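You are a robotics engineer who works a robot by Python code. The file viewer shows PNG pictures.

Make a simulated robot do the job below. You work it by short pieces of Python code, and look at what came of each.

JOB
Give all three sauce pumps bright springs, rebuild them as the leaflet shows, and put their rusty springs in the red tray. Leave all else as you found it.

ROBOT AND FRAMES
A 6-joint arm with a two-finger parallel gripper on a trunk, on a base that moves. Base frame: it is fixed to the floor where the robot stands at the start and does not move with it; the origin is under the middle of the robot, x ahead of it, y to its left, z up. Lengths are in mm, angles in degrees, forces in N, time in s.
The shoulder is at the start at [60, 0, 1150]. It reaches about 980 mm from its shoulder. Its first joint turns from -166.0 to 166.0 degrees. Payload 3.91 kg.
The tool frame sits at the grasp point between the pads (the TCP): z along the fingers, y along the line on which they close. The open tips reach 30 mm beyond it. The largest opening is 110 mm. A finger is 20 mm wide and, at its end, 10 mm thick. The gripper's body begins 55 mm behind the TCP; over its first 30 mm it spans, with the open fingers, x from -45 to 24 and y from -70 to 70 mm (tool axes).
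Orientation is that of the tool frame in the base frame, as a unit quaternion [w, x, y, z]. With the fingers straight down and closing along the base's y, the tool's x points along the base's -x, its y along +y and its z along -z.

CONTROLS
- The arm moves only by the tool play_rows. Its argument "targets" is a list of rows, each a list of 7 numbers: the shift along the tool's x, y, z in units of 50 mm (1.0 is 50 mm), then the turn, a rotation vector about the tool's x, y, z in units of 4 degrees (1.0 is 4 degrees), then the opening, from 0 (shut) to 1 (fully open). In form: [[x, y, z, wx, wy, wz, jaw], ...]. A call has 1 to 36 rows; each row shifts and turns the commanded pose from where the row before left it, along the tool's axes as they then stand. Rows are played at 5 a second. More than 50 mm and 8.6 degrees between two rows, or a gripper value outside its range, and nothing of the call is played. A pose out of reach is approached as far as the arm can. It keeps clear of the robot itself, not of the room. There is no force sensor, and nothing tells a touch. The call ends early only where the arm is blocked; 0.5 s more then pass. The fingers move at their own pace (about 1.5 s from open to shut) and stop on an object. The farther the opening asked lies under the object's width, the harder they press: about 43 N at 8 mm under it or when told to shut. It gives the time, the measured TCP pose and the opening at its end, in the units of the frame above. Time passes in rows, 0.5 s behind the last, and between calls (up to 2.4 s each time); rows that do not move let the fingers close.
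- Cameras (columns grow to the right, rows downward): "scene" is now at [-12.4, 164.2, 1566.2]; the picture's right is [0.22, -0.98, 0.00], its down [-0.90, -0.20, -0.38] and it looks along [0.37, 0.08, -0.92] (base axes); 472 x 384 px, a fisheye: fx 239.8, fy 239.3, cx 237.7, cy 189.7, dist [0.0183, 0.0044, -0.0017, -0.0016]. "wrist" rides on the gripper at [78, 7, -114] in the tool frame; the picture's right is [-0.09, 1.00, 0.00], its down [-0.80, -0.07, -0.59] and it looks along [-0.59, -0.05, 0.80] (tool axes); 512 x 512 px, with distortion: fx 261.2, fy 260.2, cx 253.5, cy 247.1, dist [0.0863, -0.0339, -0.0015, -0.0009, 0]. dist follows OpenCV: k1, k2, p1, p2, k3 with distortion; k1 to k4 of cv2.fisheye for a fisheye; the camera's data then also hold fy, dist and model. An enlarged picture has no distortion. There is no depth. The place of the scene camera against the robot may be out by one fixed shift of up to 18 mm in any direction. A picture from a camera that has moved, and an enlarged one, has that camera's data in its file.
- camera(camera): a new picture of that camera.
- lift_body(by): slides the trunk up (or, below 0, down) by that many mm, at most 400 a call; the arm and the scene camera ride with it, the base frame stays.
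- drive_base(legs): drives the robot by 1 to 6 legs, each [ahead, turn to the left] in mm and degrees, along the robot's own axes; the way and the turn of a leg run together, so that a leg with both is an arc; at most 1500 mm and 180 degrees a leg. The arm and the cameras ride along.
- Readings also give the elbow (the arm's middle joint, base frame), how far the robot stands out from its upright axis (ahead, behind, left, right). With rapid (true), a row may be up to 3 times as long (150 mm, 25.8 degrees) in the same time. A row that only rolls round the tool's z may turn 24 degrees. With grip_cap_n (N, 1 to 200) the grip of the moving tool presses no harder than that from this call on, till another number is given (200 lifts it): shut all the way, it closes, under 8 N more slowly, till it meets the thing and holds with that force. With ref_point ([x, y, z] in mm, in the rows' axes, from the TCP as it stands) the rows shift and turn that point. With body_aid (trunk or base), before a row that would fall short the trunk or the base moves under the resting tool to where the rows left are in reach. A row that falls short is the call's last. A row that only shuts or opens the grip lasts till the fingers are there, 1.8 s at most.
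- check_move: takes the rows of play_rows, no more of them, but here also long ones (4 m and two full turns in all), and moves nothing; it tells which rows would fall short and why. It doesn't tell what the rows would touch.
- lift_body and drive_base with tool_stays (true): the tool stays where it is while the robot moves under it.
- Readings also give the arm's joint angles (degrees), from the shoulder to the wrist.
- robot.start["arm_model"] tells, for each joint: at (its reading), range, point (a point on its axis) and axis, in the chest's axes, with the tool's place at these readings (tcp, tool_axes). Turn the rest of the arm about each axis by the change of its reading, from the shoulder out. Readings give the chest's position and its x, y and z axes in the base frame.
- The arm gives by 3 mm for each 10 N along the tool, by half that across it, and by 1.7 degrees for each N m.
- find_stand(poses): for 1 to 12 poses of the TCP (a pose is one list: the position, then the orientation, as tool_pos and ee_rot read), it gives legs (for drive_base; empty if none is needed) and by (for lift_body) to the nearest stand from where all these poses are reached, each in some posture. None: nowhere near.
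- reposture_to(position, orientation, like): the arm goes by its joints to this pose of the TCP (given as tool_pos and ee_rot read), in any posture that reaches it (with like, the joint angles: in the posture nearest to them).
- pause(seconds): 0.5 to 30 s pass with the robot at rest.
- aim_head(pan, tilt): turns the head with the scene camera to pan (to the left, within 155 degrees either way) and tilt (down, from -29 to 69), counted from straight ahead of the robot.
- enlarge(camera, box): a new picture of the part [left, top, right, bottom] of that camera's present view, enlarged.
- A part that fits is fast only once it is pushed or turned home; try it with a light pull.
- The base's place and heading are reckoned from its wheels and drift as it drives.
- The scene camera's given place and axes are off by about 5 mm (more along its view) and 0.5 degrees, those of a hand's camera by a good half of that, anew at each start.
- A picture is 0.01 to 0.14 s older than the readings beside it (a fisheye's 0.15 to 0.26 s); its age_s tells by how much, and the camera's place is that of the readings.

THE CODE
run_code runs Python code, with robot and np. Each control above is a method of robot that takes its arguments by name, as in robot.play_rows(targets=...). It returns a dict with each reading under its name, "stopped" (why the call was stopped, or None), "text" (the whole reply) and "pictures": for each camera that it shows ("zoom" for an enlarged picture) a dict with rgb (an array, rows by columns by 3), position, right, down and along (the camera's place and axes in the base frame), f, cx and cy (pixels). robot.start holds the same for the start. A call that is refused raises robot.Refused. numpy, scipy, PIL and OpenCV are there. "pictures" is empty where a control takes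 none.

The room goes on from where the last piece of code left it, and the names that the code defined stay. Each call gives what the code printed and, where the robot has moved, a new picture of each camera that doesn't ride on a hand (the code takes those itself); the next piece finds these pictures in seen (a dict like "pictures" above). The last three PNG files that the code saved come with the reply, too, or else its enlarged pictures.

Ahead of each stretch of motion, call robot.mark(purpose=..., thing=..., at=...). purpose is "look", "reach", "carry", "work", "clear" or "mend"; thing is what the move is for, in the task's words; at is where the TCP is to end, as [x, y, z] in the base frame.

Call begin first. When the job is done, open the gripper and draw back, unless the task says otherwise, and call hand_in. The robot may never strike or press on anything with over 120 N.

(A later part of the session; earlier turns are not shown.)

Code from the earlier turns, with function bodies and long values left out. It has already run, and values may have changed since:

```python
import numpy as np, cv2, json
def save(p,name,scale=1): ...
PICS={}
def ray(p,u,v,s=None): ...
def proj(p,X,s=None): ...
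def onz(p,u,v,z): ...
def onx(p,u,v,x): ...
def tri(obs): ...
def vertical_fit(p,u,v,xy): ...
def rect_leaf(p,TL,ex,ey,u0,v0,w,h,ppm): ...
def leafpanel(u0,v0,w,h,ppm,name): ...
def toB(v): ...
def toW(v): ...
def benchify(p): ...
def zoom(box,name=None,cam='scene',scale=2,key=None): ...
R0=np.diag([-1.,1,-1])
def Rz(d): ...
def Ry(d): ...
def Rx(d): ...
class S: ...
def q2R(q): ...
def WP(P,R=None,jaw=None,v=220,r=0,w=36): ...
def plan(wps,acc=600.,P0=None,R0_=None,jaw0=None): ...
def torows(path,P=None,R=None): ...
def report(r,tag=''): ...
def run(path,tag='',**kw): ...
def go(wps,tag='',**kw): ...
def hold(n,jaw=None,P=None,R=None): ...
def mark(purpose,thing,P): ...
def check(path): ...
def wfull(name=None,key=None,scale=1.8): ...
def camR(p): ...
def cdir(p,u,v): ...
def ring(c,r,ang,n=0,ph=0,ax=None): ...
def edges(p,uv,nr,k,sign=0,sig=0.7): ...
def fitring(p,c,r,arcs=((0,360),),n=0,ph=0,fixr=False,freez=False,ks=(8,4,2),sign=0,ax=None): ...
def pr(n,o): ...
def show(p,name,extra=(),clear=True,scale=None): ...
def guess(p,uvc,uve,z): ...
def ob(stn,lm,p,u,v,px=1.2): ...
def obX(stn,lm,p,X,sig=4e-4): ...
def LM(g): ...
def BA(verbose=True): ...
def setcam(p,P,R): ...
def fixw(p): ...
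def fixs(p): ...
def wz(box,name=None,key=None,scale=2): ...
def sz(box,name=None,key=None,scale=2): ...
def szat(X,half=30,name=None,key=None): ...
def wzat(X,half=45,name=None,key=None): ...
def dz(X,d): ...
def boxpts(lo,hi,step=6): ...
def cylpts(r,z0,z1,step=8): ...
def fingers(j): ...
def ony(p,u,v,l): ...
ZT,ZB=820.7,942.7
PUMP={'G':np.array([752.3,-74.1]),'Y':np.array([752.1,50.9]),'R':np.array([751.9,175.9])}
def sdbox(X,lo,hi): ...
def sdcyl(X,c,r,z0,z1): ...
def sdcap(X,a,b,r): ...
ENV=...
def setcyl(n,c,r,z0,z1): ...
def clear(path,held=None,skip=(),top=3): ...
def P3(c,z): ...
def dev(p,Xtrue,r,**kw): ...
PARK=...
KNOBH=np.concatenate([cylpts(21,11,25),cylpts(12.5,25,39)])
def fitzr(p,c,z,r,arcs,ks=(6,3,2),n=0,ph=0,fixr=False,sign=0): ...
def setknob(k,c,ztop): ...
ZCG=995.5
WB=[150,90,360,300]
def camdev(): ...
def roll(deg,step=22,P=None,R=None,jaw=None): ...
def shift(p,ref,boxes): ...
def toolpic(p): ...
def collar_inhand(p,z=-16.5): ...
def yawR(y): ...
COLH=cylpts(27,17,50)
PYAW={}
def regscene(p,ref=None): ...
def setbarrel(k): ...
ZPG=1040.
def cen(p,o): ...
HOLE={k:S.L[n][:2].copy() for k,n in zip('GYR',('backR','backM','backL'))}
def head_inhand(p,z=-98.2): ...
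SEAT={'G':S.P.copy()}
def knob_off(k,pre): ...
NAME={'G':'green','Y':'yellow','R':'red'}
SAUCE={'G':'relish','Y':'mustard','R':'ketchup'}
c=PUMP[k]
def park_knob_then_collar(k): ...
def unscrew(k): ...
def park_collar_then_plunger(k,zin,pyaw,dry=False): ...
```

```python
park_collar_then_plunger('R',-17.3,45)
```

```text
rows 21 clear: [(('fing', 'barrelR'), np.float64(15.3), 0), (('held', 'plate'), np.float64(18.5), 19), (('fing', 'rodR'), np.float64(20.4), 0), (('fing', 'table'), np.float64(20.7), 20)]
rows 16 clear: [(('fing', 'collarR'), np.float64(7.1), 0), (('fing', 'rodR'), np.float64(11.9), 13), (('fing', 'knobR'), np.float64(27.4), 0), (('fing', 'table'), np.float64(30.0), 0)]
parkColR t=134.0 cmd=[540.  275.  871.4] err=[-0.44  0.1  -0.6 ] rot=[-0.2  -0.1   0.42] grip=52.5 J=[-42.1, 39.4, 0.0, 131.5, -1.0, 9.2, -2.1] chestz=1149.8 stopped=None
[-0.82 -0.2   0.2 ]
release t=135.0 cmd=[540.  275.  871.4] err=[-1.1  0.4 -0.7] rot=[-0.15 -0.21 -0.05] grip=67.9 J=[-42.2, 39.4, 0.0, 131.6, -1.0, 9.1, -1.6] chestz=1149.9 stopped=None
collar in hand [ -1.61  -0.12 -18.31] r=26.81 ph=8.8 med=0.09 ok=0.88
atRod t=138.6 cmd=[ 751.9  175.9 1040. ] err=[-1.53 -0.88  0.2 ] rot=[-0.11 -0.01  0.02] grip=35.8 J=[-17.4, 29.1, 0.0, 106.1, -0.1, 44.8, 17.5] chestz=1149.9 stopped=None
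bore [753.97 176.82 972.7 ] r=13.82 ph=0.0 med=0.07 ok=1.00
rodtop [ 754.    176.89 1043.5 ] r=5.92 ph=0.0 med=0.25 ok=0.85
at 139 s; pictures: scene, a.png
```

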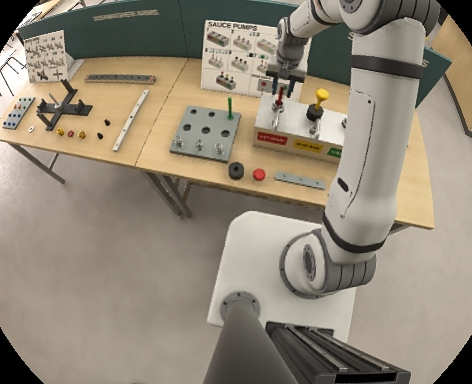

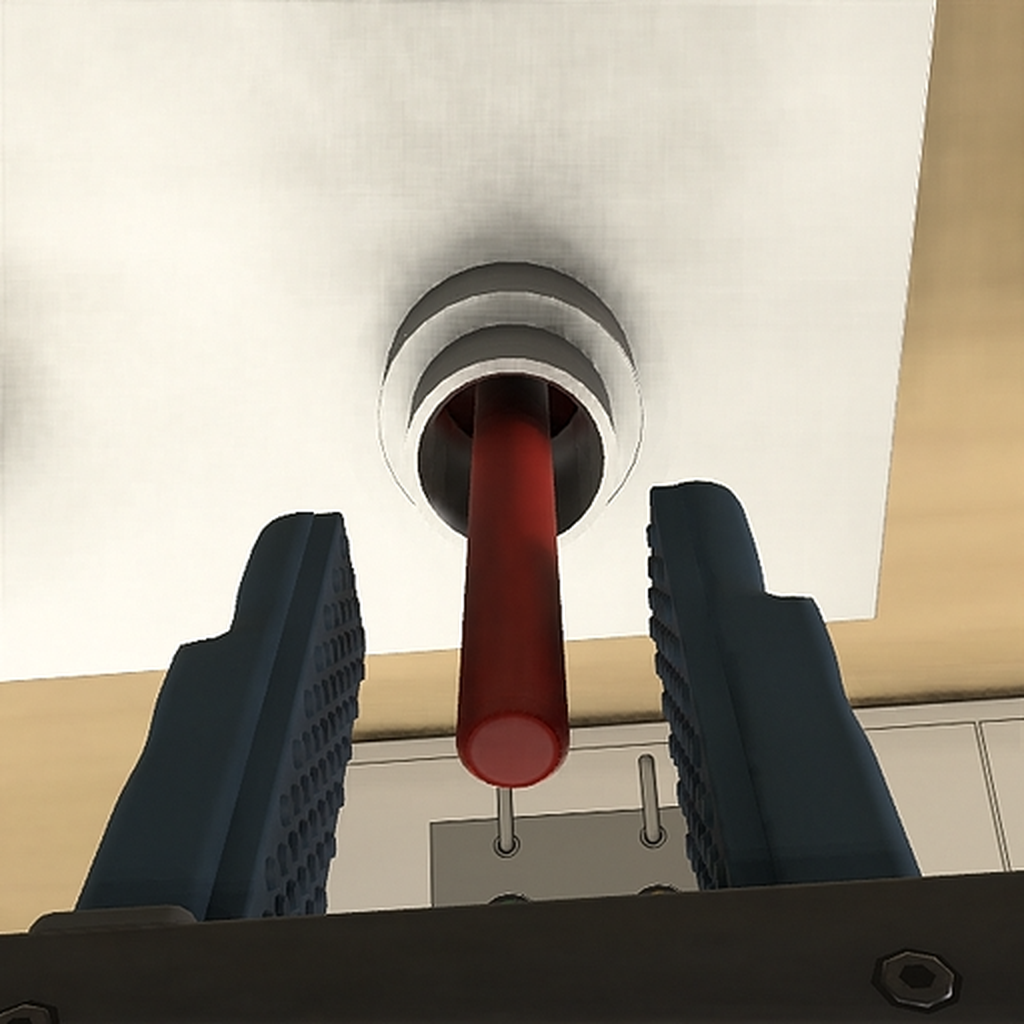

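```python
PLH=np.concatenate([cylpts(6.2,-4,97),cylpts(12.2,97,120)])
def plunger_out(k,off,via=()):
    c=PUMP[k]; hk=HOLE[k]; del ENV['rod'+k]
    P1=S.P+[off[0],off[1],0]
    path=[(P1,S.R,S.jaw)]+hold(1,0,P1)
    path+=plan([WP(P3(P1,1095),v=100,r=5),WP(P3(P1,1135),r=30),*via,WP(P3(hk,1110),r=45),WP(P3(hk+[0.8,0.7],985),r=10),WP(P3(hk+[0.8,0.7],969),v=70)],P0=P1,jaw0=0)
    assert clear(path,(PLH,11),skip=[('held','barrel'+k),('held','box')],top=4)>5
    mark('carry',NAME[k]+' plunger',P3(hk,943.5)); run(path,'overHole')
    return align_hole(k)
def align_hole(k):
    hk=HOLE[k]
    p=wz([190,95,320,225],None,'pl%s_hole'%k)
    q,oh=head_inhand(p); pr('head',oh); p['draw']=q['draw']
    o=fitring(p,P3(hk,841.86),13,arcs=((100,260),),fixr=True,sign=1,ks=(8,4,2)); pr('hole',o); show(p,'a.png')
    n={'G':'midR','Y':'midM','R':'midL'}[k]; pw=wzat(S.L[n],50); o2=fitring(pw,S.L[n],16.8,ks=(12,5,2),sign=1); print(n,o2['c']-S.L[n],o2['r'])
    corr=o['c'][:2]-(S.P[:2]+oh['c'][:2]); print('corr',corr,camdev()); return corr
corr=plunger_out('R',(1.3,0.6))
```

```text
rows 18 clear: [(('held', 'plate'), np.float64(7.0), 17), (('held', 'table'), np.float64(28.3), 17), (('fing', 'barrelR'), np.float64(37.3), 0), (('held', 'spoutR'), np.float64(47.4), 0)]
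overHole t=142.9 cmd=[757.73 497.21 969.  ] err=[-0.59  0.65 -0.8 ] rot=[ 0.01 -0.11  0.02] grip=10.6 J=[-43.7, 56.8, 0.0, 65.1, -0.1, 58.0, 43.7] chestz=1149.9 stopped=None
head [  0.07   0.28 -98.2 ] r=12.19 ph=0.0 med=0.25 ok=0.99
hole [758.54 495.99 841.86] r=13.00 ph=0.0 med=0.28 ok=1.00
midL [ 1.88 -0.31  0.  ] 16.765418587414615
corr [ 0.73 -1.5 ] [-1.19  0.39  1.4 ]
at 143 s; pictures: scene, a.png
```

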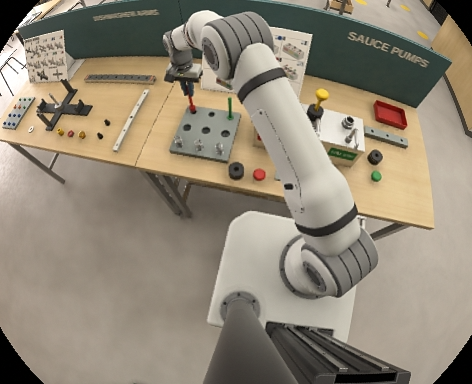

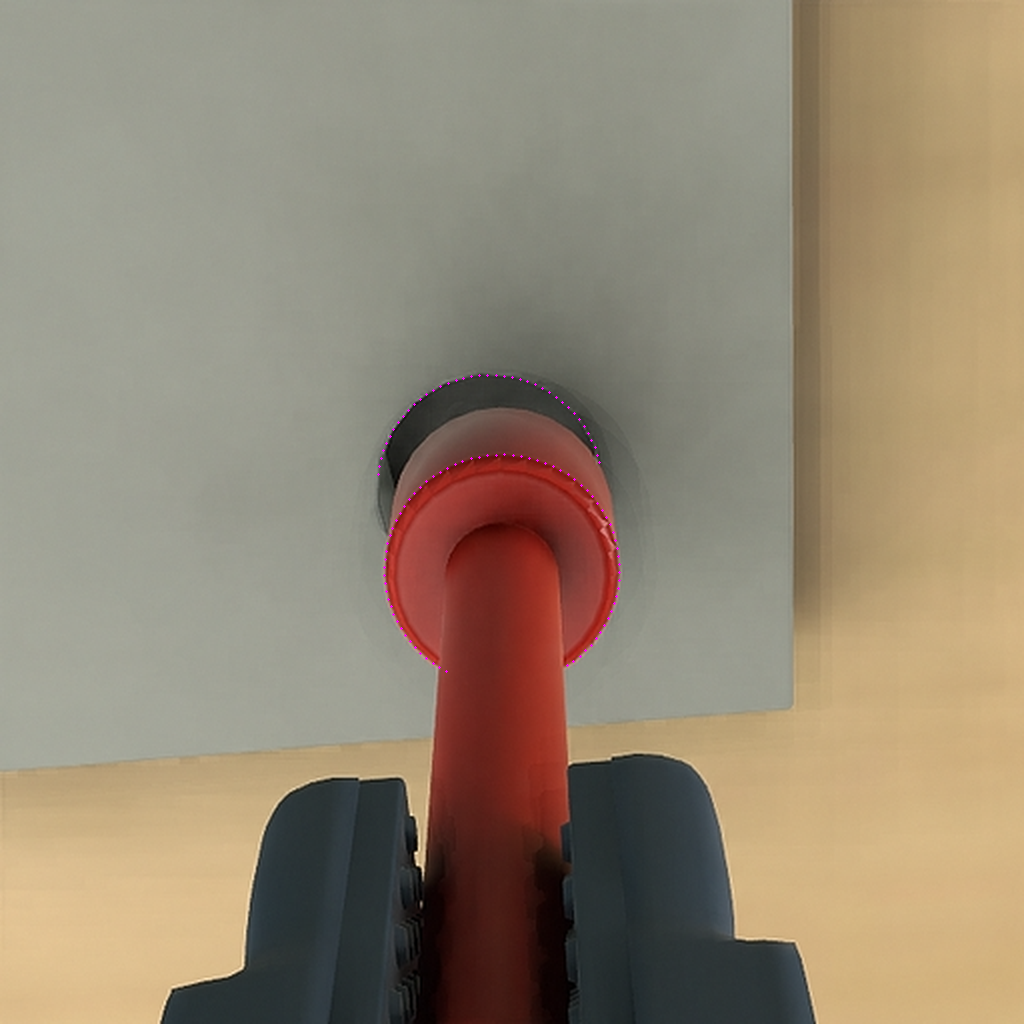

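```python
def seat_plunger(k,corr,gain=0.9):
    tgt=S.P[:2]+gain*corr
    go([WP(P3(tgt,965.5),v=20,r=1.0),WP(P3(tgt,954),v=25)],'enter'); d=camdev(); print(d)
    if d[2]+S.Pm[2]-S.P[2]>8: raise RuntimeError('caught on the rim')
    go([WP(P3(tgt,943.7),v=30)],'seat'); print(camdev()); SEAT[k]=S.P.copy()
    wz([190,95,320,225],'a.png'); setcyl('rod'+k,HOLE[k],6.2,830,947)
seat_plunger('R',corr)
```

```text
enter t=144.0 cmd=[758.39 495.86 954.  ] err=[-1.77 -0.42  0.5 ] rot=[-0.12  0.11  0.02] grip=10.6 J=[-43.5, 57.9, 0.0, 65.2, 0.0, 57.0, 43.5] chestz=1149.8 stopped=None
[-1.13  0.44  1.4 ]
seat t=144.7 cmd=[758.39 495.86 943.7 ] err=[-0.66 -0.34  1.2 ] rot=[0.19 0.48 0.14] grip=10.6 J=[-43.3, 58.9, 0.0, 64.9, 0.4, 56.5, 43.1] chestz=1149.9 stopped=None
[-0.42  0.45  2.5 ]
at 145 s; pictures: scene, a.png
```

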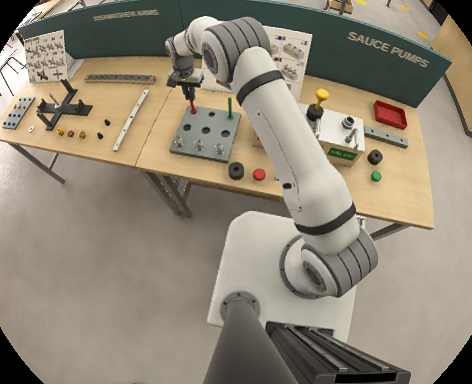

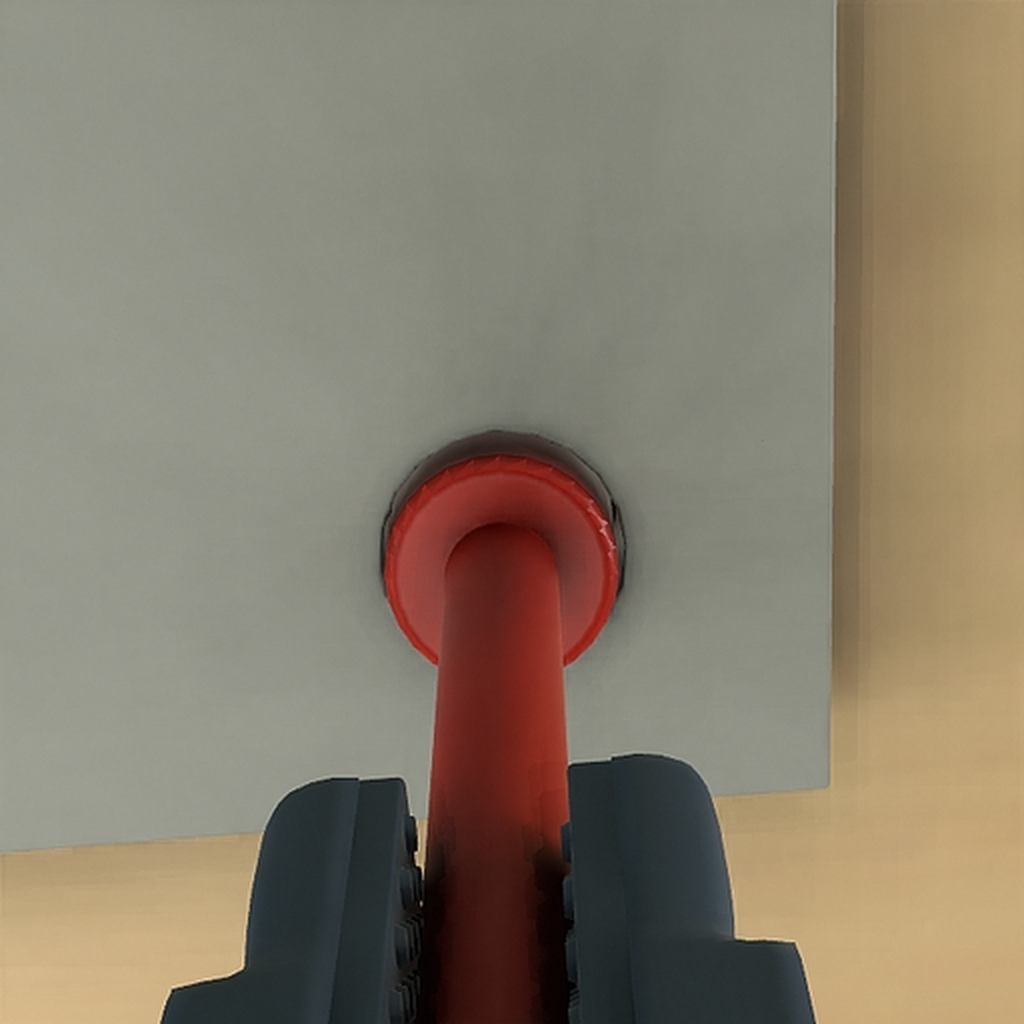

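```python
mark('clear','red plunger',S.P); run(hold(1,36),'release')
c=PUMP['Y']; h0=S.P.copy()
knob_off('Y',[WP(P3(h0,1030),v=180,r=45),WP([753,200,1135],jaw=64,r=80),WP(P3(c+[0.6,0],1135),r=35)])
szat(P3(c,1030),34,'b.png')
```

```text
release t=145.5 cmd=[758.39 495.86 943.7 ] err=[-0.52 -0.01  1.6 ] rot=[0.23 0.02 0.14] grip=35.9 J=[-43.4, 58.7, 0.0, 65.4, 0.1, 55.8, 43.4] chestz=1149.8 stopped=None
rows 17 clear: [(('fing', 'knobY'), np.float64(11.1), 15), (('fing', 'rodR'), np.float64(11.2), 0), (('fing', 'rodY'), np.float64(25.9), 16)]
gripKnobY t=150.8 cmd=[ 752.1   50.9 1072. ] err=[ 0.51 -1.03  2.  ] rot=[0.11 0.12 0.25] grip=40.5 J=[-3.3, 23.9, 0.0, 108.7, 0.2, 47.4, 3.2] chestz=1149.9 stopped=None
knob [ 752.15   50.92 1061.2 ] r=16.61 ph=0.0 med=0.19 ok=0.80
pull t=152.6 cmd=[ 752.1   50.9 1122. ] err=[0.42 0.17 0.6 ] rot=[0.11 0.12 0.25] grip=40.5 J=[-3.3, 20.0, 0.0, 105.7, 0.2, 54.3, 3.2] chestz=1149.8 stopped=None
[ 0.48 -1.1   2.8 ]
at 153 s; pictures: scene, a.png, b.png
```

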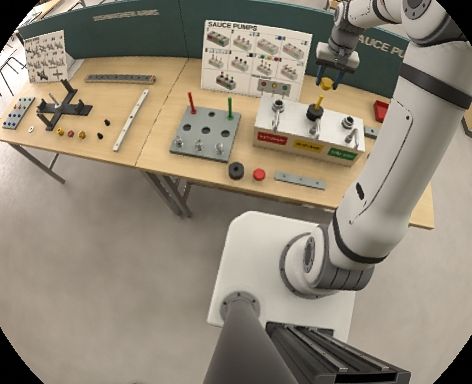

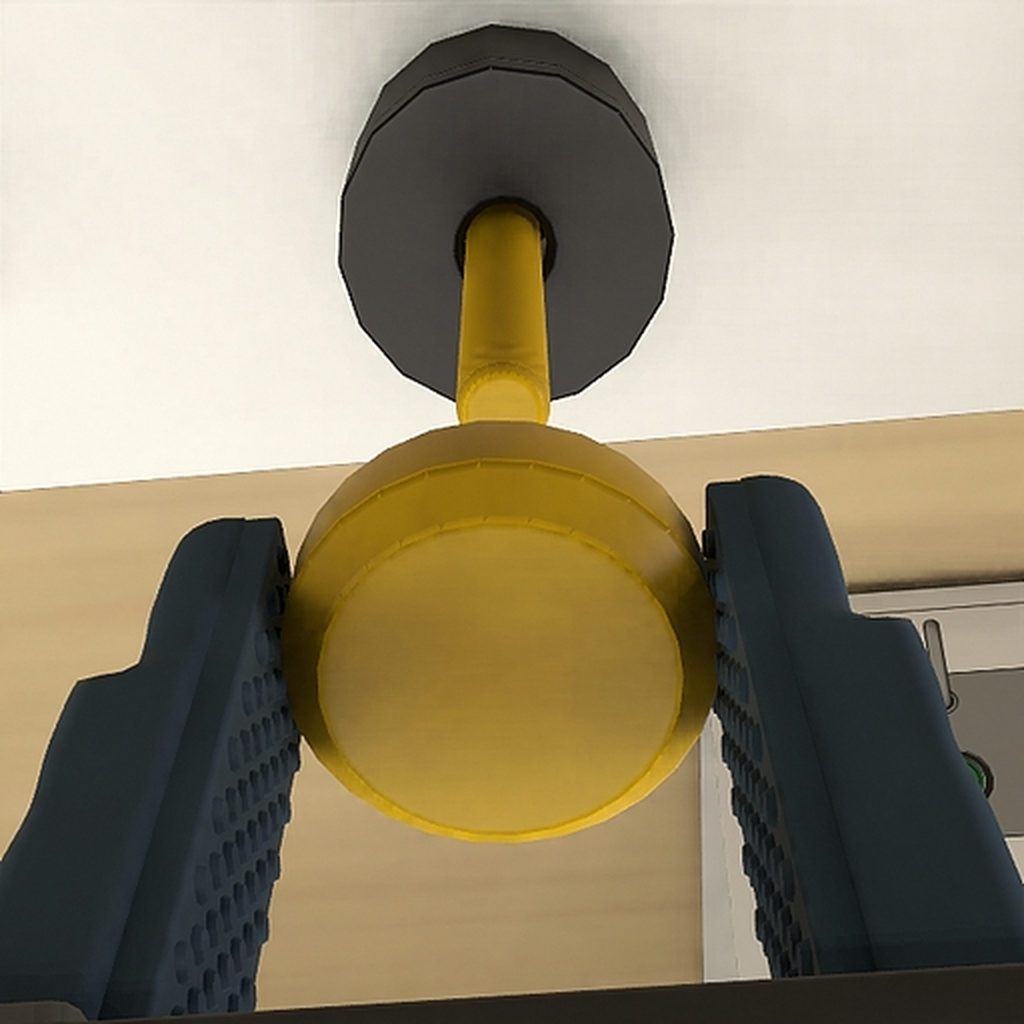

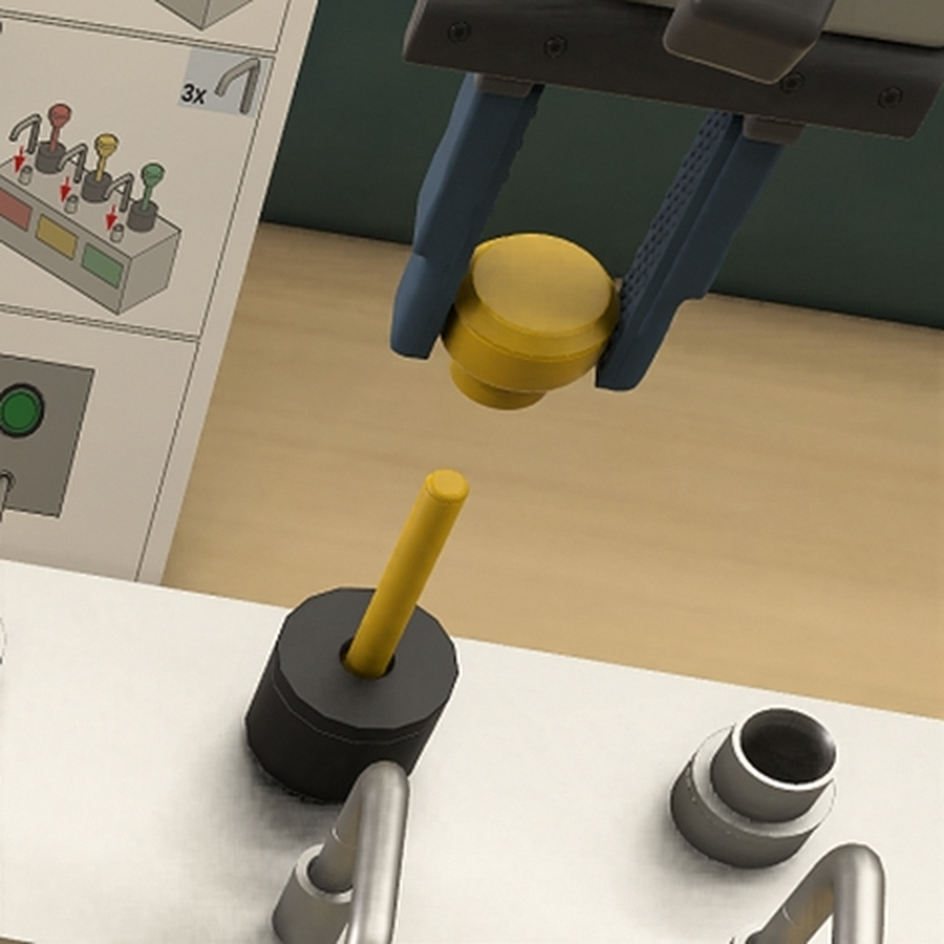

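```python
setcyl('rodY',c,6.2,960,1043.5); del ENV['knobY']
PARK['knobY']=(560,-185); PARK['collarY']=(555,-295)
park_knob_then_collar('Y')
```

```text
rows 16 clear: [(('body', 'spoutG'), np.float64(33.2), 13), (('held', 'rodY'), np.float64(39.5), 0), (('fing', 'rodY'), np.float64(48.5), 0)]
parkKnobY t=156.3 cmd=[ 560. -185.  859.] err=[ 2.65 -0.23  1.4 ] rot=[0.11 0.12 0.14] grip=40.5 J=[34.4, 40.5, 0.0, 133.3, 1.1, 6.2, -35.5] chestz=1149.9 stopped=None
release t=157.0 cmd=[ 560. -185.  859.] err=[ 2.73 -0.11  1.3 ] rot=[0.11 0.12 0.25] grip=68.3 J=[34.4, 40.5, 0.0, 133.3, 1.0, 6.2, -35.4] chestz=1149.8 stopped=None
parked [ 559.34 -184.72  847.9 ] r=16.20 ph=0.0 med=0.33 ok=0.91
rows 19 clear: [(('body', 'rodY'), np.float64(7.0), 18), (('fing', 'collarY'), np.float64(7.1), 17), (('fing', 'spoutY'), np.float64(12.0), 17)]
gripColY t=162.3 cmd=[752.1  50.9 995.5] err=[1.06 0.58 0.8 ] rot=[ 0.03 -0.16  0.22] grip=51.8 J=[-3.4, 31.1, 0.0, 111.4, 0.1, 37.3, 82.0] chestz=1149.1 stopped=None
collar in hand [  0.65  -0.11 -19.06] r=26.81 ph=11.0 med=0.19 ok=0.85
at 162 s; pictures: scene, a.png
```

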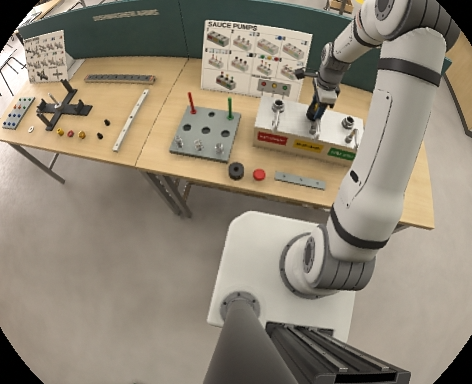

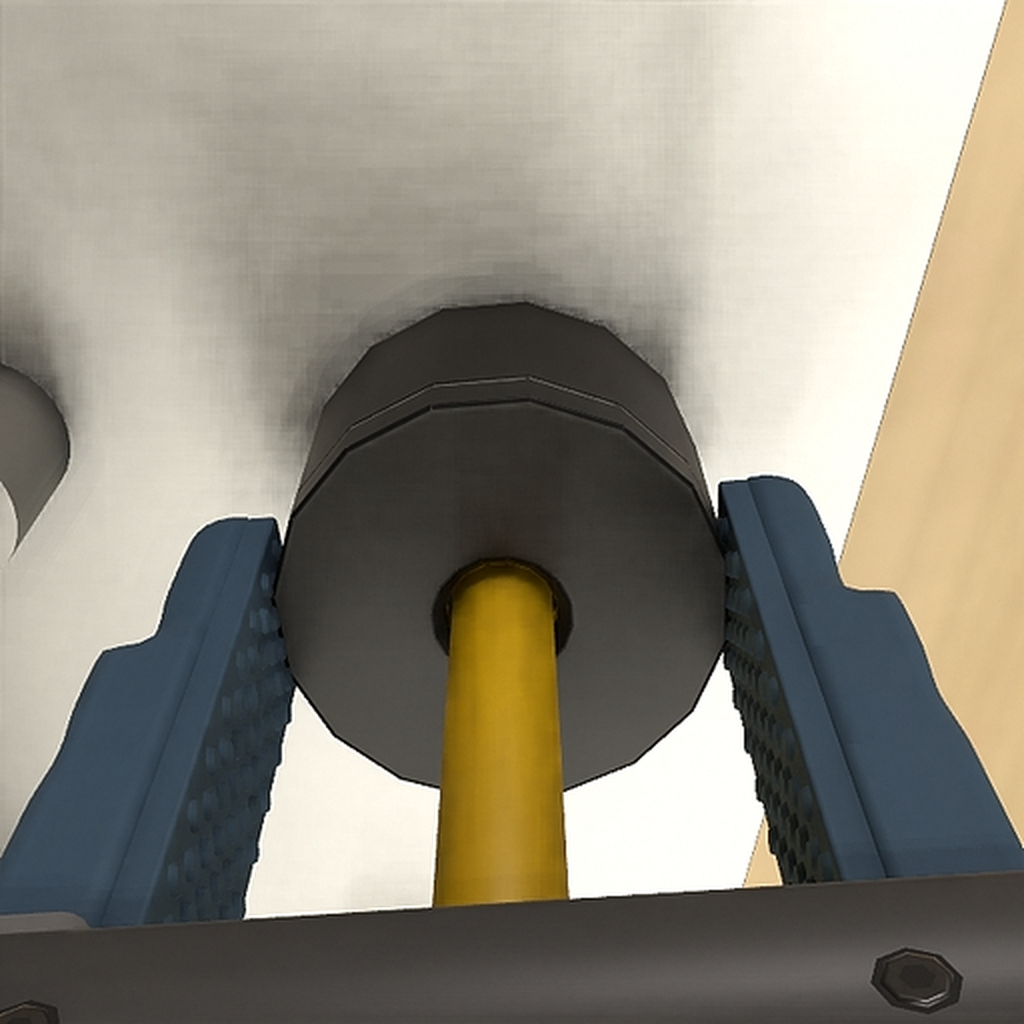

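```python
p=unscrew('Y'); regscene(szat(P3(c,990),30,'b.png')); park_collar_then_plunger('Y',-17.5,45,dry=True)
```

```text
stroke0 t=165.5 cmd=[752.1   50.9  997.22] err=[-0.28 -0.55 -0.72] rot=[0.   0.11 0.06] grip=51.8 J=[-3.5, 31.0, 0.0, 111.4, 0.0, 37.6, -165.1] chestz=1149.1 stopped=None
247.5 [-1.88 -1.49  2.68]
collar in hand [ -0.65  -0.03 -18.06] r=26.81 ph=8.6 med=0.11 ok=0.92
stroke1 t=173.8 cmd=[752.1   50.9  999.25] err=[-0.11  0.29  1.15] rot=[ 0.11 -0.    0.17] grip=52.6 J=[-3.4, 30.8, 0.0, 111.3, 0.3, 37.9, -165.6] chestz=1149.4 stopped=None
540.0 [-1.09 -1.36  3.05]
collar in hand [ -0.96  -0.03 -17.72] r=26.81 ph=8.8 med=0.06 ok=0.94
stroke2 t=181.8 cmd=[ 752.1    50.9  1001.28] err=[ 0.67 -0.8   0.42] rot=[0.   0.   0.17] grip=53.0 J=[-3.4, 30.6, 0.0, 111.3, 0.1, 38.1, -165.5] chestz=1149.4 stopped=None
832.5 [-1.8  -0.77  1.02]
collar in hand [ -0.58  -0.03 -17.48] r=26.81 ph=9.0 med=0.04 ok=0.97
stroke3 t=189.6 cmd=[ 752.1    50.9  1007.71] err=[ 1.16 -1.33 -0.11] rot=[ 0.1  -0.13  0.43] grip=52.6 J=[-3.3, 29.9, 0.0, 111.2, 0.3, 38.7, -151.0] chestz=1149.4 stopped=None
1110.0 [-0.8  -2.36  2.09]
collar in hand [ -0.32  -0.04 -17.52] r=26.81 ph=9.2 med=0.06 ok=0.99
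rows 24 clear: [(('fing', 'barrelY'), np.float64(15.3), 0), (('fing', 'rodY'), np.float64(20.4), 3), (('held', 'box'), np.float64(20.8), 0), (('fing', 'table'), np.float64(20.9), 23)]
rows 20 clear: [(('fing', 'collarY'), np.float64(7.1), 0), (('fing', 'rodY'), np.float64(11.9), 17), (('fing', 'table'), np.float64(30.2), 0), (('fing', 'barrelY'), np.float64(37.4), 19)]
at 190 s; pictures: scene, a.png, b.png
```

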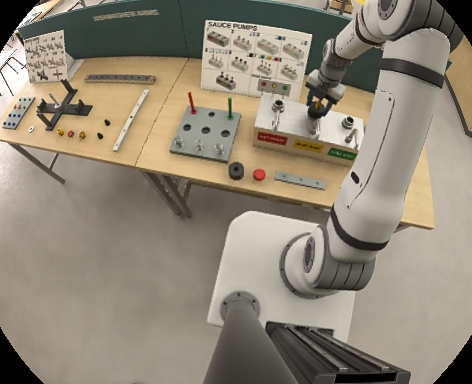

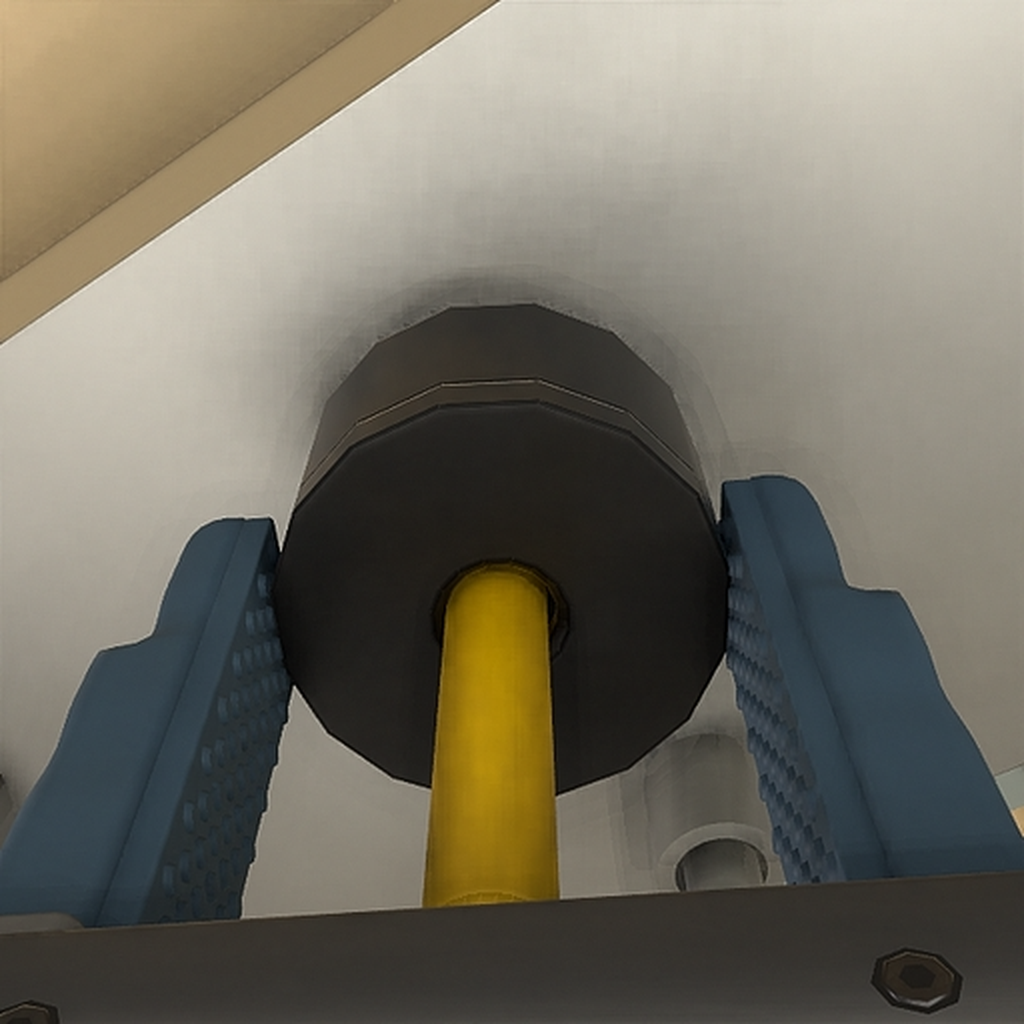

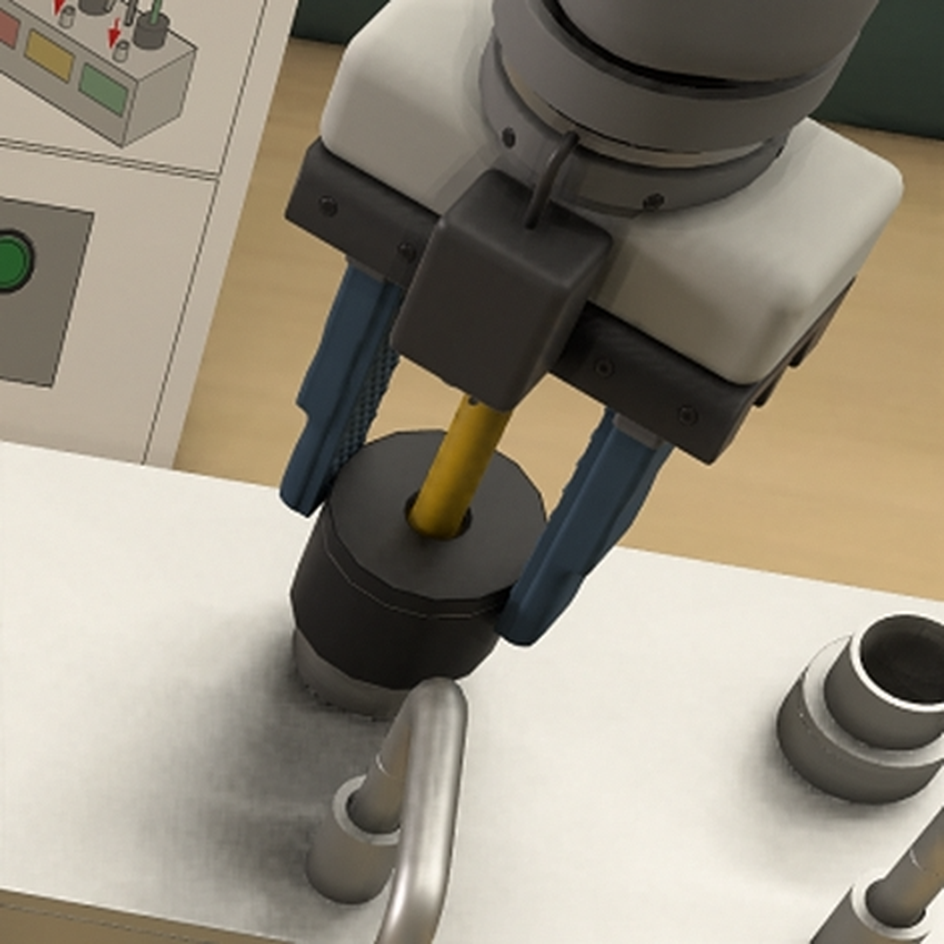

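```python
park_collar_then_plunger('Y',-17.3,45)
```

```text
rows 24 clear: [(('fing', 'barrelY'), np.float64(15.3), 0), (('fing', 'rodY'), np.float64(20.4), 2), (('fing', 'table'), np.float64(20.7), 23), (('held', 'box'), np.float64(20.8), 0)]
rows 20 clear: [(('fing', 'collarY'), np.float64(7.1), 0), (('fing', 'rodY'), np.float64(11.9), 17), (('fing', 'table'), np.float64(30.0), 0), (('fing', 'barrelY'), np.float64(37.4), 19)]
parkColY t=194.8 cmd=[ 555.  -295.   871.4] err=[ 1.   -0.51  2.  ] rot=[-0.36  0.2   0.42] grip=52.6 J=[46.7, 41.8, 0.0, 122.2, -1.1, 15.9, -90.8] chestz=1149.4 stopped=None
[-0.54 -0.5   2.9 ]
release t=195.3 cmd=[ 555.  -295.   871.4] err=[ 0.77 -0.34  2.2 ] rot=[0.25 0.26 0.31] grip=67.7 J=[46.8, 41.9, 0.0, 121.9, -0.2, 16.6, -91.9] chestz=1149.4 stopped=None
collar in hand [ -1.15   1.11 -20.36] r=26.81 ph=8.7 med=0.16 ok=0.97
atRod t=199.7 cmd=[ 752.1   50.9 1040. ] err=[-0.1  1.5 -1.5] rot=[0.11 0.01 0.14] grip=35.6 J=[-3.5, 26.9, 0.0, 110.2, 0.1, 42.8, 3.4] chestz=1149.4 stopped=None
bore [752.55  50.15 972.7 ] r=13.88 ph=0.0 med=0.07 ok=0.99
rodtop [ 753.18   49.87 1043.5 ] r=5.95 ph=0.0 med=0.26 ok=0.91
at 200 s; pictures: scene, a.png
```

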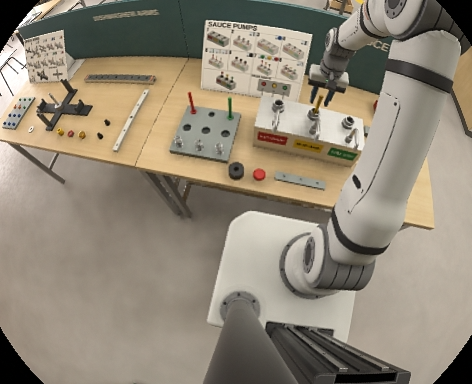

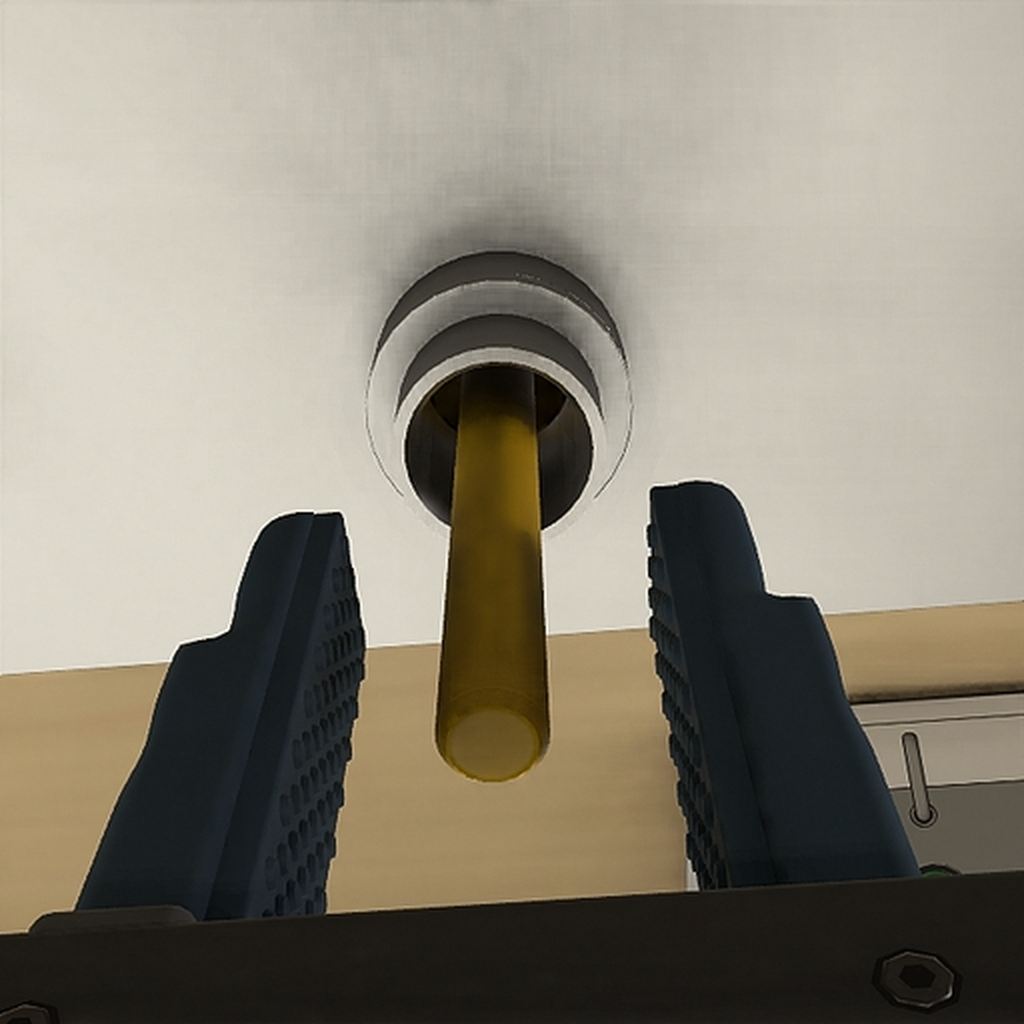

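```python
corr=plunger_out('Y',(0.4,-0.6))
```

```text
rows 20 clear: [(('held', 'plate'), np.float64(7.0), 19), (('held', 'table'), np.float64(28.3), 19), (('held', 'barrelR'), np.float64(31.9), 9), (('fing', 'barrelY'), np.float64(37.3), 0)]
overHole t=204.5 cmd=[757.86 422.19 969.  ] err=[-2.14 -0.65 -1.4 ] rot=[0.11 0.01 0.14] grip=10.9 J=[-38.8, 49.7, 0.0, 79.9, 0.0, 50.4, 38.8] chestz=1149.4 stopped=None
head [ -1.43  -0.04 -98.2 ] r=12.19 ph=0.0 med=0.24 ok=0.89
hole [756.54 422.14 841.86] r=13.00 ph=0.0 med=0.40 ok=0.96
midM [ 2.54 -0.28  0.  ] 16.77056743598682
corr [ 0.11 -0.02] [-3.39  0.    0.2 ]
at 205 s; pictures: scene, a.png
```

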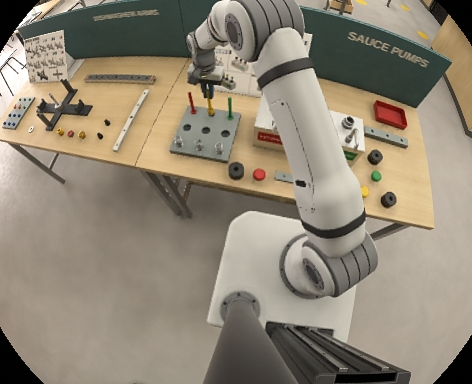

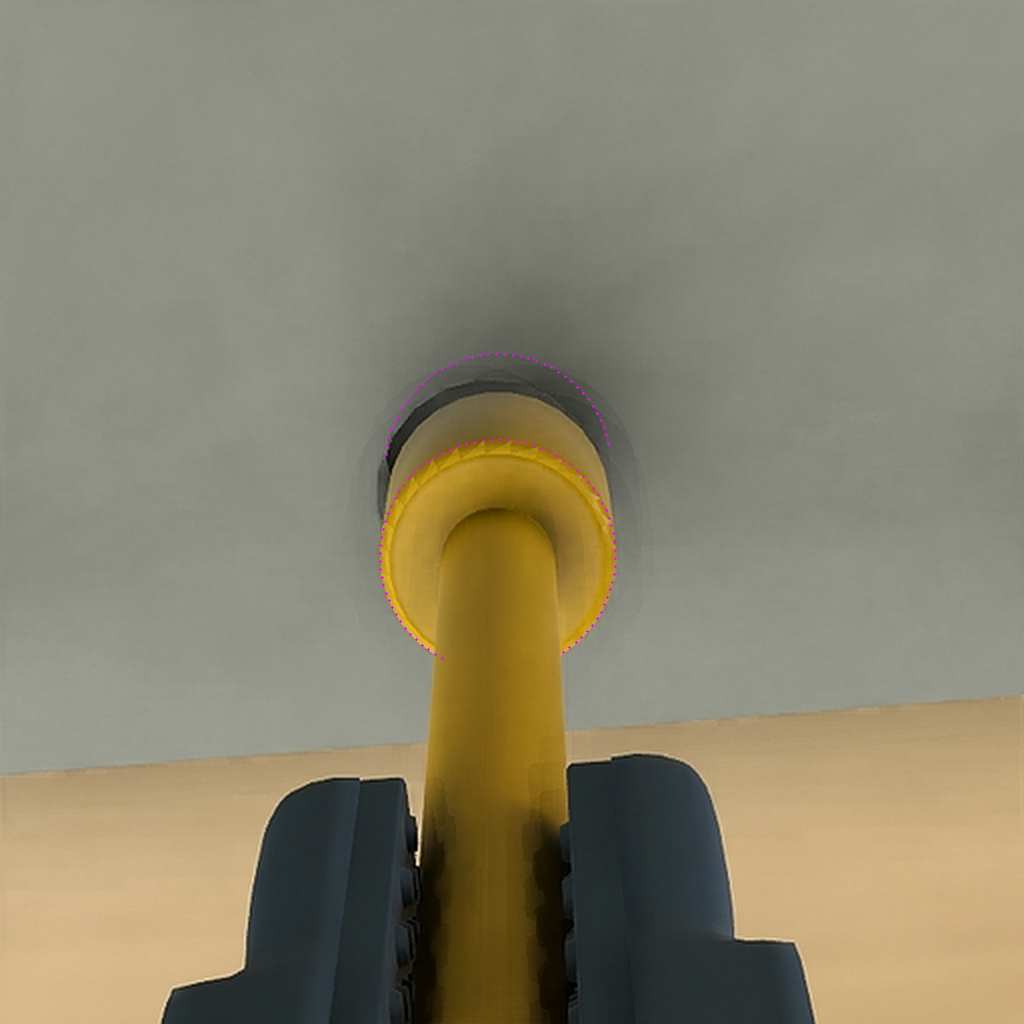

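```python
p=PICS['plY_hole']; q,oh=head_inhand(p)
o=fitring(p,P3(HOLE['Y']+[2.3,-0.5],841.86),13,arcs=((120,270),),fixr=True,sign=1,ks=(3,2)); pr('hole',o)
ot=fitring(toolpic(wz(WB)),[0.5,0,3.5],5.9,ks=(8,4,2),fixr=True); pr('top',ot)
bot=oh['c']+(oh['c']-ot['c'])*21/101; corr=o['c'][:2]-(S.P[:2]+bot[:2]); print(bot,corr)
assert abs(corr[0]-3.1)<1 and abs(corr[1]+1.1)<.8
seat_plunger('Y',corr)
```

```text
hole [759.27 420.96 841.86] r=13.00 ph=0.0 med=0.30 ok=0.81
top [-0.05 -0.18  3.5 ] r=5.90 ph=0.0 med=0.33 ok=0.78
[  -1.72   -0.01 -119.35] [ 3.13 -1.22]
enter t=205.8 cmd=[760.68 421.09 954.  ] err=[-1.13 -1.86 -0.4 ] rot=[0.11 0.12 0.25] grip=10.9 J=[-38.5, 51.1, 0.0, 79.4, 0.2, 49.6, 38.3] chestz=1149.3 stopped=None
[-2.3  -0.49  3.1 ]
seat t=206.5 cmd=[760.68 421.09 943.7 ] err=[-1.21 -0.15  0.4 ] rot=[0.   0.   0.25] grip=10.9 J=[-38.5, 52.1, 0.0, 79.5, 0.0, 48.5, 38.5] chestz=1149.3 stopped=None
[-2.25  0.43  1.9 ]
at 207 s; pictures: scene, a.png
```

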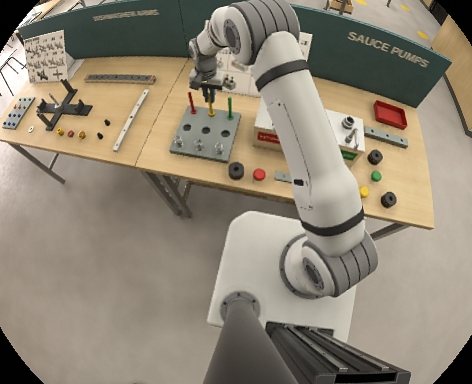

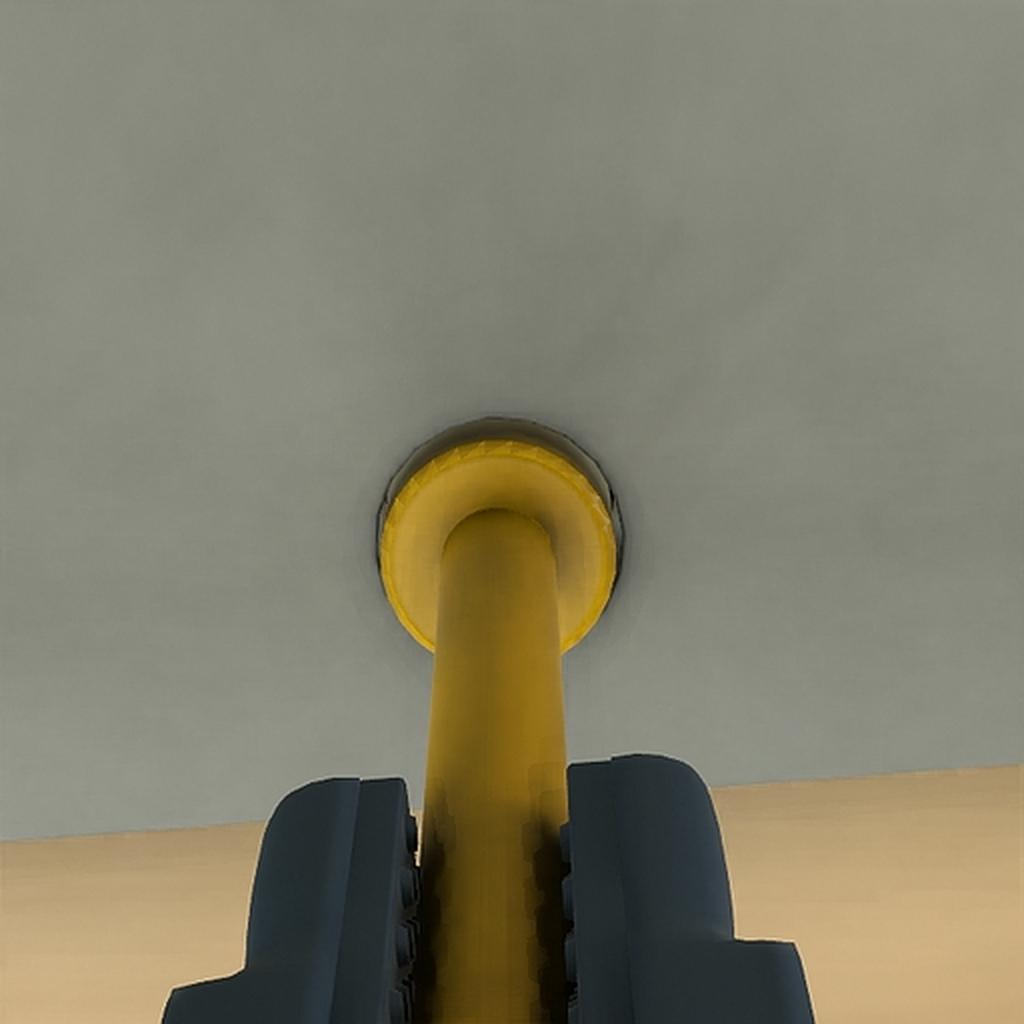

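```python
BODY=np.concatenate([boxpts([-25,-62,-68],[25,62,-55]),boxpts([-28,-64,-104],[28,64,-68]),boxpts([-48,-22,-112],[-25,22,-58]),cylpts(40,-104,-165),cylpts(55,-165,-255),boxpts([28,-8,-135],[75,20,-120])])
CAMB=S.cp+boxpts([-19,-19,-26],[19,19,2],5)@S.cr.T
SH=toB([199.5,-11.7,1150])+np.array([60,0,0]); print(SH)
def toolR(psi,beta): return Rz(psi)@Ry(beta)@R0
def barrel_grasp(c,psi,beta,zc=959.0,dl=1.5):
    R=toolR(psi,beta); u=Rz(psi)@np.array([1.,0,0])
    corner=P3(c,zc)-dl*u
    return corner-R@np.array([-10,0,30.]),R
def arm_pts(P,R):
    Wc=P-205*R[:,2]; v=Wc-SH; d=np.linalg.norm(v); L1,L2=402.,372.
    if d>L1+L2: return None,d,None
    hz=np.array([v[0],v[1],0]); hz/=np.linalg.norm(hz); el=np.arctan2(v[2],np.hypot(v[0],v[1]))+np.arccos((L1**2+d*d-L2**2)/(2*L1*d))
    E=SH+L1*(np.cos(el)*hz+[0,0,np.sin(el)]); f=(Wc-E)/L2
    return np.array([E+(Wc-E)*t for t in np.linspace(0,1,20)]),d,np.degrees(np.arccos(f@R[:,2]))
def static_clear(P,R,jaw,held=None,skip=(),top=3):
    parts={'body':BODY,'cam':CAMB,'fing':fingers(jaw)}
    if held is not None: parts['held']=held
    o=[(round(float(fn(P+pts@R.T).min()),1),pn,en) for pn,pts in parts.items() for en,fn in ENV.items() if en not in skip and (pn,en) not in skip]
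    A,d,j5=arm_pts(P,R)
    if A is not None: o+=[(round(float(fn(A).min()-60),1),'fore',en) for en,fn in ENV.items()]
    return sorted(o)[:top],round(d),None if j5 is None else round(j5)
for beta in (50,55,60,65):
    for psi in (-80,-70,-60,-50):
        P,R=barrel_grasp(PUMP['R'],psi,beta); print(beta,psi,static_clear(P,R,48,skip=[('fing','barrelR'),('fing','box')]), static_clear(*barrel_grasp(PUMP['G'],psi,beta),48)[1:])
```

```text
[ 258.8    20.35 1150.  ]
50 -80 ([(21.1, 'body', 'spoutY'), (21.6, 'body', 'barrelY'), (24.1, 'fing', 'spoutR')], 524, 65) (587, 82)
50 -70 ([(23.0, 'body', 'barrelY'), (23.5, 'fing', 'spoutR'), (37.5, 'body', 'spoutY')], 553, 71) (610, 88)
50 -60 ([(24.1, 'fing', 'spoutR'), (31.6, 'body', 'barrelY'), (43.8, 'body', 'box')], 580, 78) (629, 93)
50 -50 ([(26.6, 'fing', 'spoutR'), (32.3, 'body', 'barrelY'), (43.8, 'body', 'box')], 605, 84) (646, 98)
55 -80 ([(13.6, 'body', 'barrelY'), (19.7, 'body', 'spoutY'), (24.2, 'fing', 'spoutR')], 528, 69) (596, 86)
55 -70 ([(16.0, 'body', 'barrelY'), (24.1, 'fing', 'spoutR'), (35.6, 'body', 'box')], 559, 75) (620, 92)
55 -60 ([(25.3, 'fing', 'spoutR'), (27.7, 'body', 'barrelY'), (35.6, 'body', 'box')], 588, 82) (641, 98)
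55 -50 ([(25.2, 'body', 'barrelY'), (28.1, 'fing', 'spoutR'), (35.6, 'body', 'box')], 614, 89) (658, 103)
60 -80 ([(4.8, 'body', 'barrelY'), (19.6, 'body', 'spoutY'), (24.4, 'fing', 'spoutR')], 533, 73) (605, 91)
60 -70 ([(9.1, 'body', 'barrelY'), (24.8, 'fing', 'spoutR'), (27.4, 'body', 'box')], 565, 79) (630, 97)
60 -60 ([(19.7, 'body', 'barrelY'), (26.5, 'fing', 'spoutR'), (27.4, 'body', 'box')], 595, 86) (652, 103)
60 -50 ([(18.1, 'body', 'barrelY'), (27.4, 'body', 'box'), (29.6, 'fing', 'spoutR')], 623, 93) (670, 108)
65 -80 ([(-3.2, 'body', 'barrelY'), (19.1, 'body', 'box'), (19.6, 'body', 'spoutY')], 538, 77) (613, 95)
65 -70 ([(4.9, 'body', 'barrelY'), (19.1, 'body', 'box'), (25.4, 'fing', 'spoutR')], 571, 83) (640, 101)
65 -60 ([(11.4, 'body', 'barrelY'), (19.1, 'body', 'box'), (27.7, 'fing', 'spoutR')], 603, 90) (662, 107)
65 -50 ([(11.3, 'body', 'barrelY'), (19.1, 'body', 'box'), (31.2, 'fing', 'spoutR')], 632, 97) (681, 113)
at 207 s; pictures: none, as the robot has not moved
```

```python
BETA,PSI=62,-60
Pg,Rg=barrel_grasp(PUMP['R'],PSI,BETA); print(Pg,static_clear(Pg,Rg,48,skip=[('fing','barrelR')]))
MOUTH=Rg.T@(P3(PUMP['R'],972.7)-Pg); AXIS=Rg.T@np.array([0,0,1.]); print(MOUTH,AXIS)
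BARH=(np.concatenate([cylpts(15.7,972.7,845),cylpts(20.6,957.5,953)])+[*PUMP['R'],0]-Pg)@Rg
def pour_pose(M,psi,phi):
    R=toolR(psi,BETA-90-phi); return np.array(M,float)-R@MOUTH,R
for psi in (-60,-70,-80,-90):
  for phi in (0,20,30,40,50):
    for H in range(25,140,3):
        P,R=pour_pose([985,-372,ZT+H],psi,phi); o=static_clear(P,R,31,BARH,top=2)
        if o[0][0][0]>=8 or o[1]>774: break
    print(psi,phi,'H',H,o)
```

```text
[762.05 158.33 981.91] ([(16.3, 'fing', 'box'), (16.4, 'body', 'barrelY'), (24.1, 'body', 'box')], 598, 88)
[ 1.39  0.   22.24] [ 0.88  0.   -0.47]
-60 0 H 61 ([(9.5, 'held', 'tray'), (23.9, 'fing', 'tray')], 741, 46)
-60 20 H 43 ([(8.8, 'held', 'tray'), (14.9, 'fing', 'tray')], 701, 30)
-60 30 H 34 ([(8.2, 'fing', 'tray'), (8.3, 'held', 'tray')], 692, 33)
-60 40 H 55 ([(10.1, 'cam', 'table'), (18.0, 'fing', 'tray')], 682, 41)
-60 50 H 85 ([(10.3, 'fore', 'box'), (10.5, 'cam', 'table')], 676, 50)
-70 0 H 61 ([(9.5, 'held', 'tray'), (23.3, 'fing', 'tray')], 753, 54)
-70 20 H 46 ([(10.0, 'held', 'tray'), (17.9, 'fing', 'tray')], 721, 41)
-70 30 H 37 ([(8.9, 'held', 'tray'), (10.4, 'fing', 'tray')], 714, 43)
-70 40 H 55 ([(10.1, 'cam', 'table'), (18.6, 'fing', 'tray')], 708, 48)
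-70 50 H 85 ([(10.5, 'cam', 'table'), (22.4, 'fore', 'box')], 703, 56)
-80 0 H 61 ([(9.5, 'held', 'tray'), (23.5, 'fing', 'tray')], 767, 64)
-80 20 H 46 ([(10.0, 'held', 'tray'), (17.9, 'fing', 'tray')], 745, 52)
-80 30 H 37 ([(8.9, 'held', 'tray'), (13.0, 'fing', 'tray')], 742, 54)
-80 40 H 55 ([(10.1, 'cam', 'table'), (18.6, 'fing', 'tray')], 738, 58)
-80 50 H 85 ([(10.5, 'cam', 'table'), (30.3, 'cam', 'tray')], 736, 63)
-90 0 H 25 ([(-1.1, 'held', 'tray'), (4.4, 'held', 'table')], 788, None)
-90 20 H 25 ([(-1.2, 'held', 'tray'), (10.2, 'held', 'table')], 775, None)
-90 30 H 25 ([(1.1, 'held', 'tray'), (10.1, 'body', 'tray')], 775, None)
-90 40 H 25 ([(-19.9, 'cam', 'table'), (-1.2, 'body', 'tray')], 780, None)
-90 50 H 25 ([(-20.3, 'cam', 'table'), (-17.4, 'body', 'table')], 789, None)
at 207 s; pictures: none, as the robot has not moved
```

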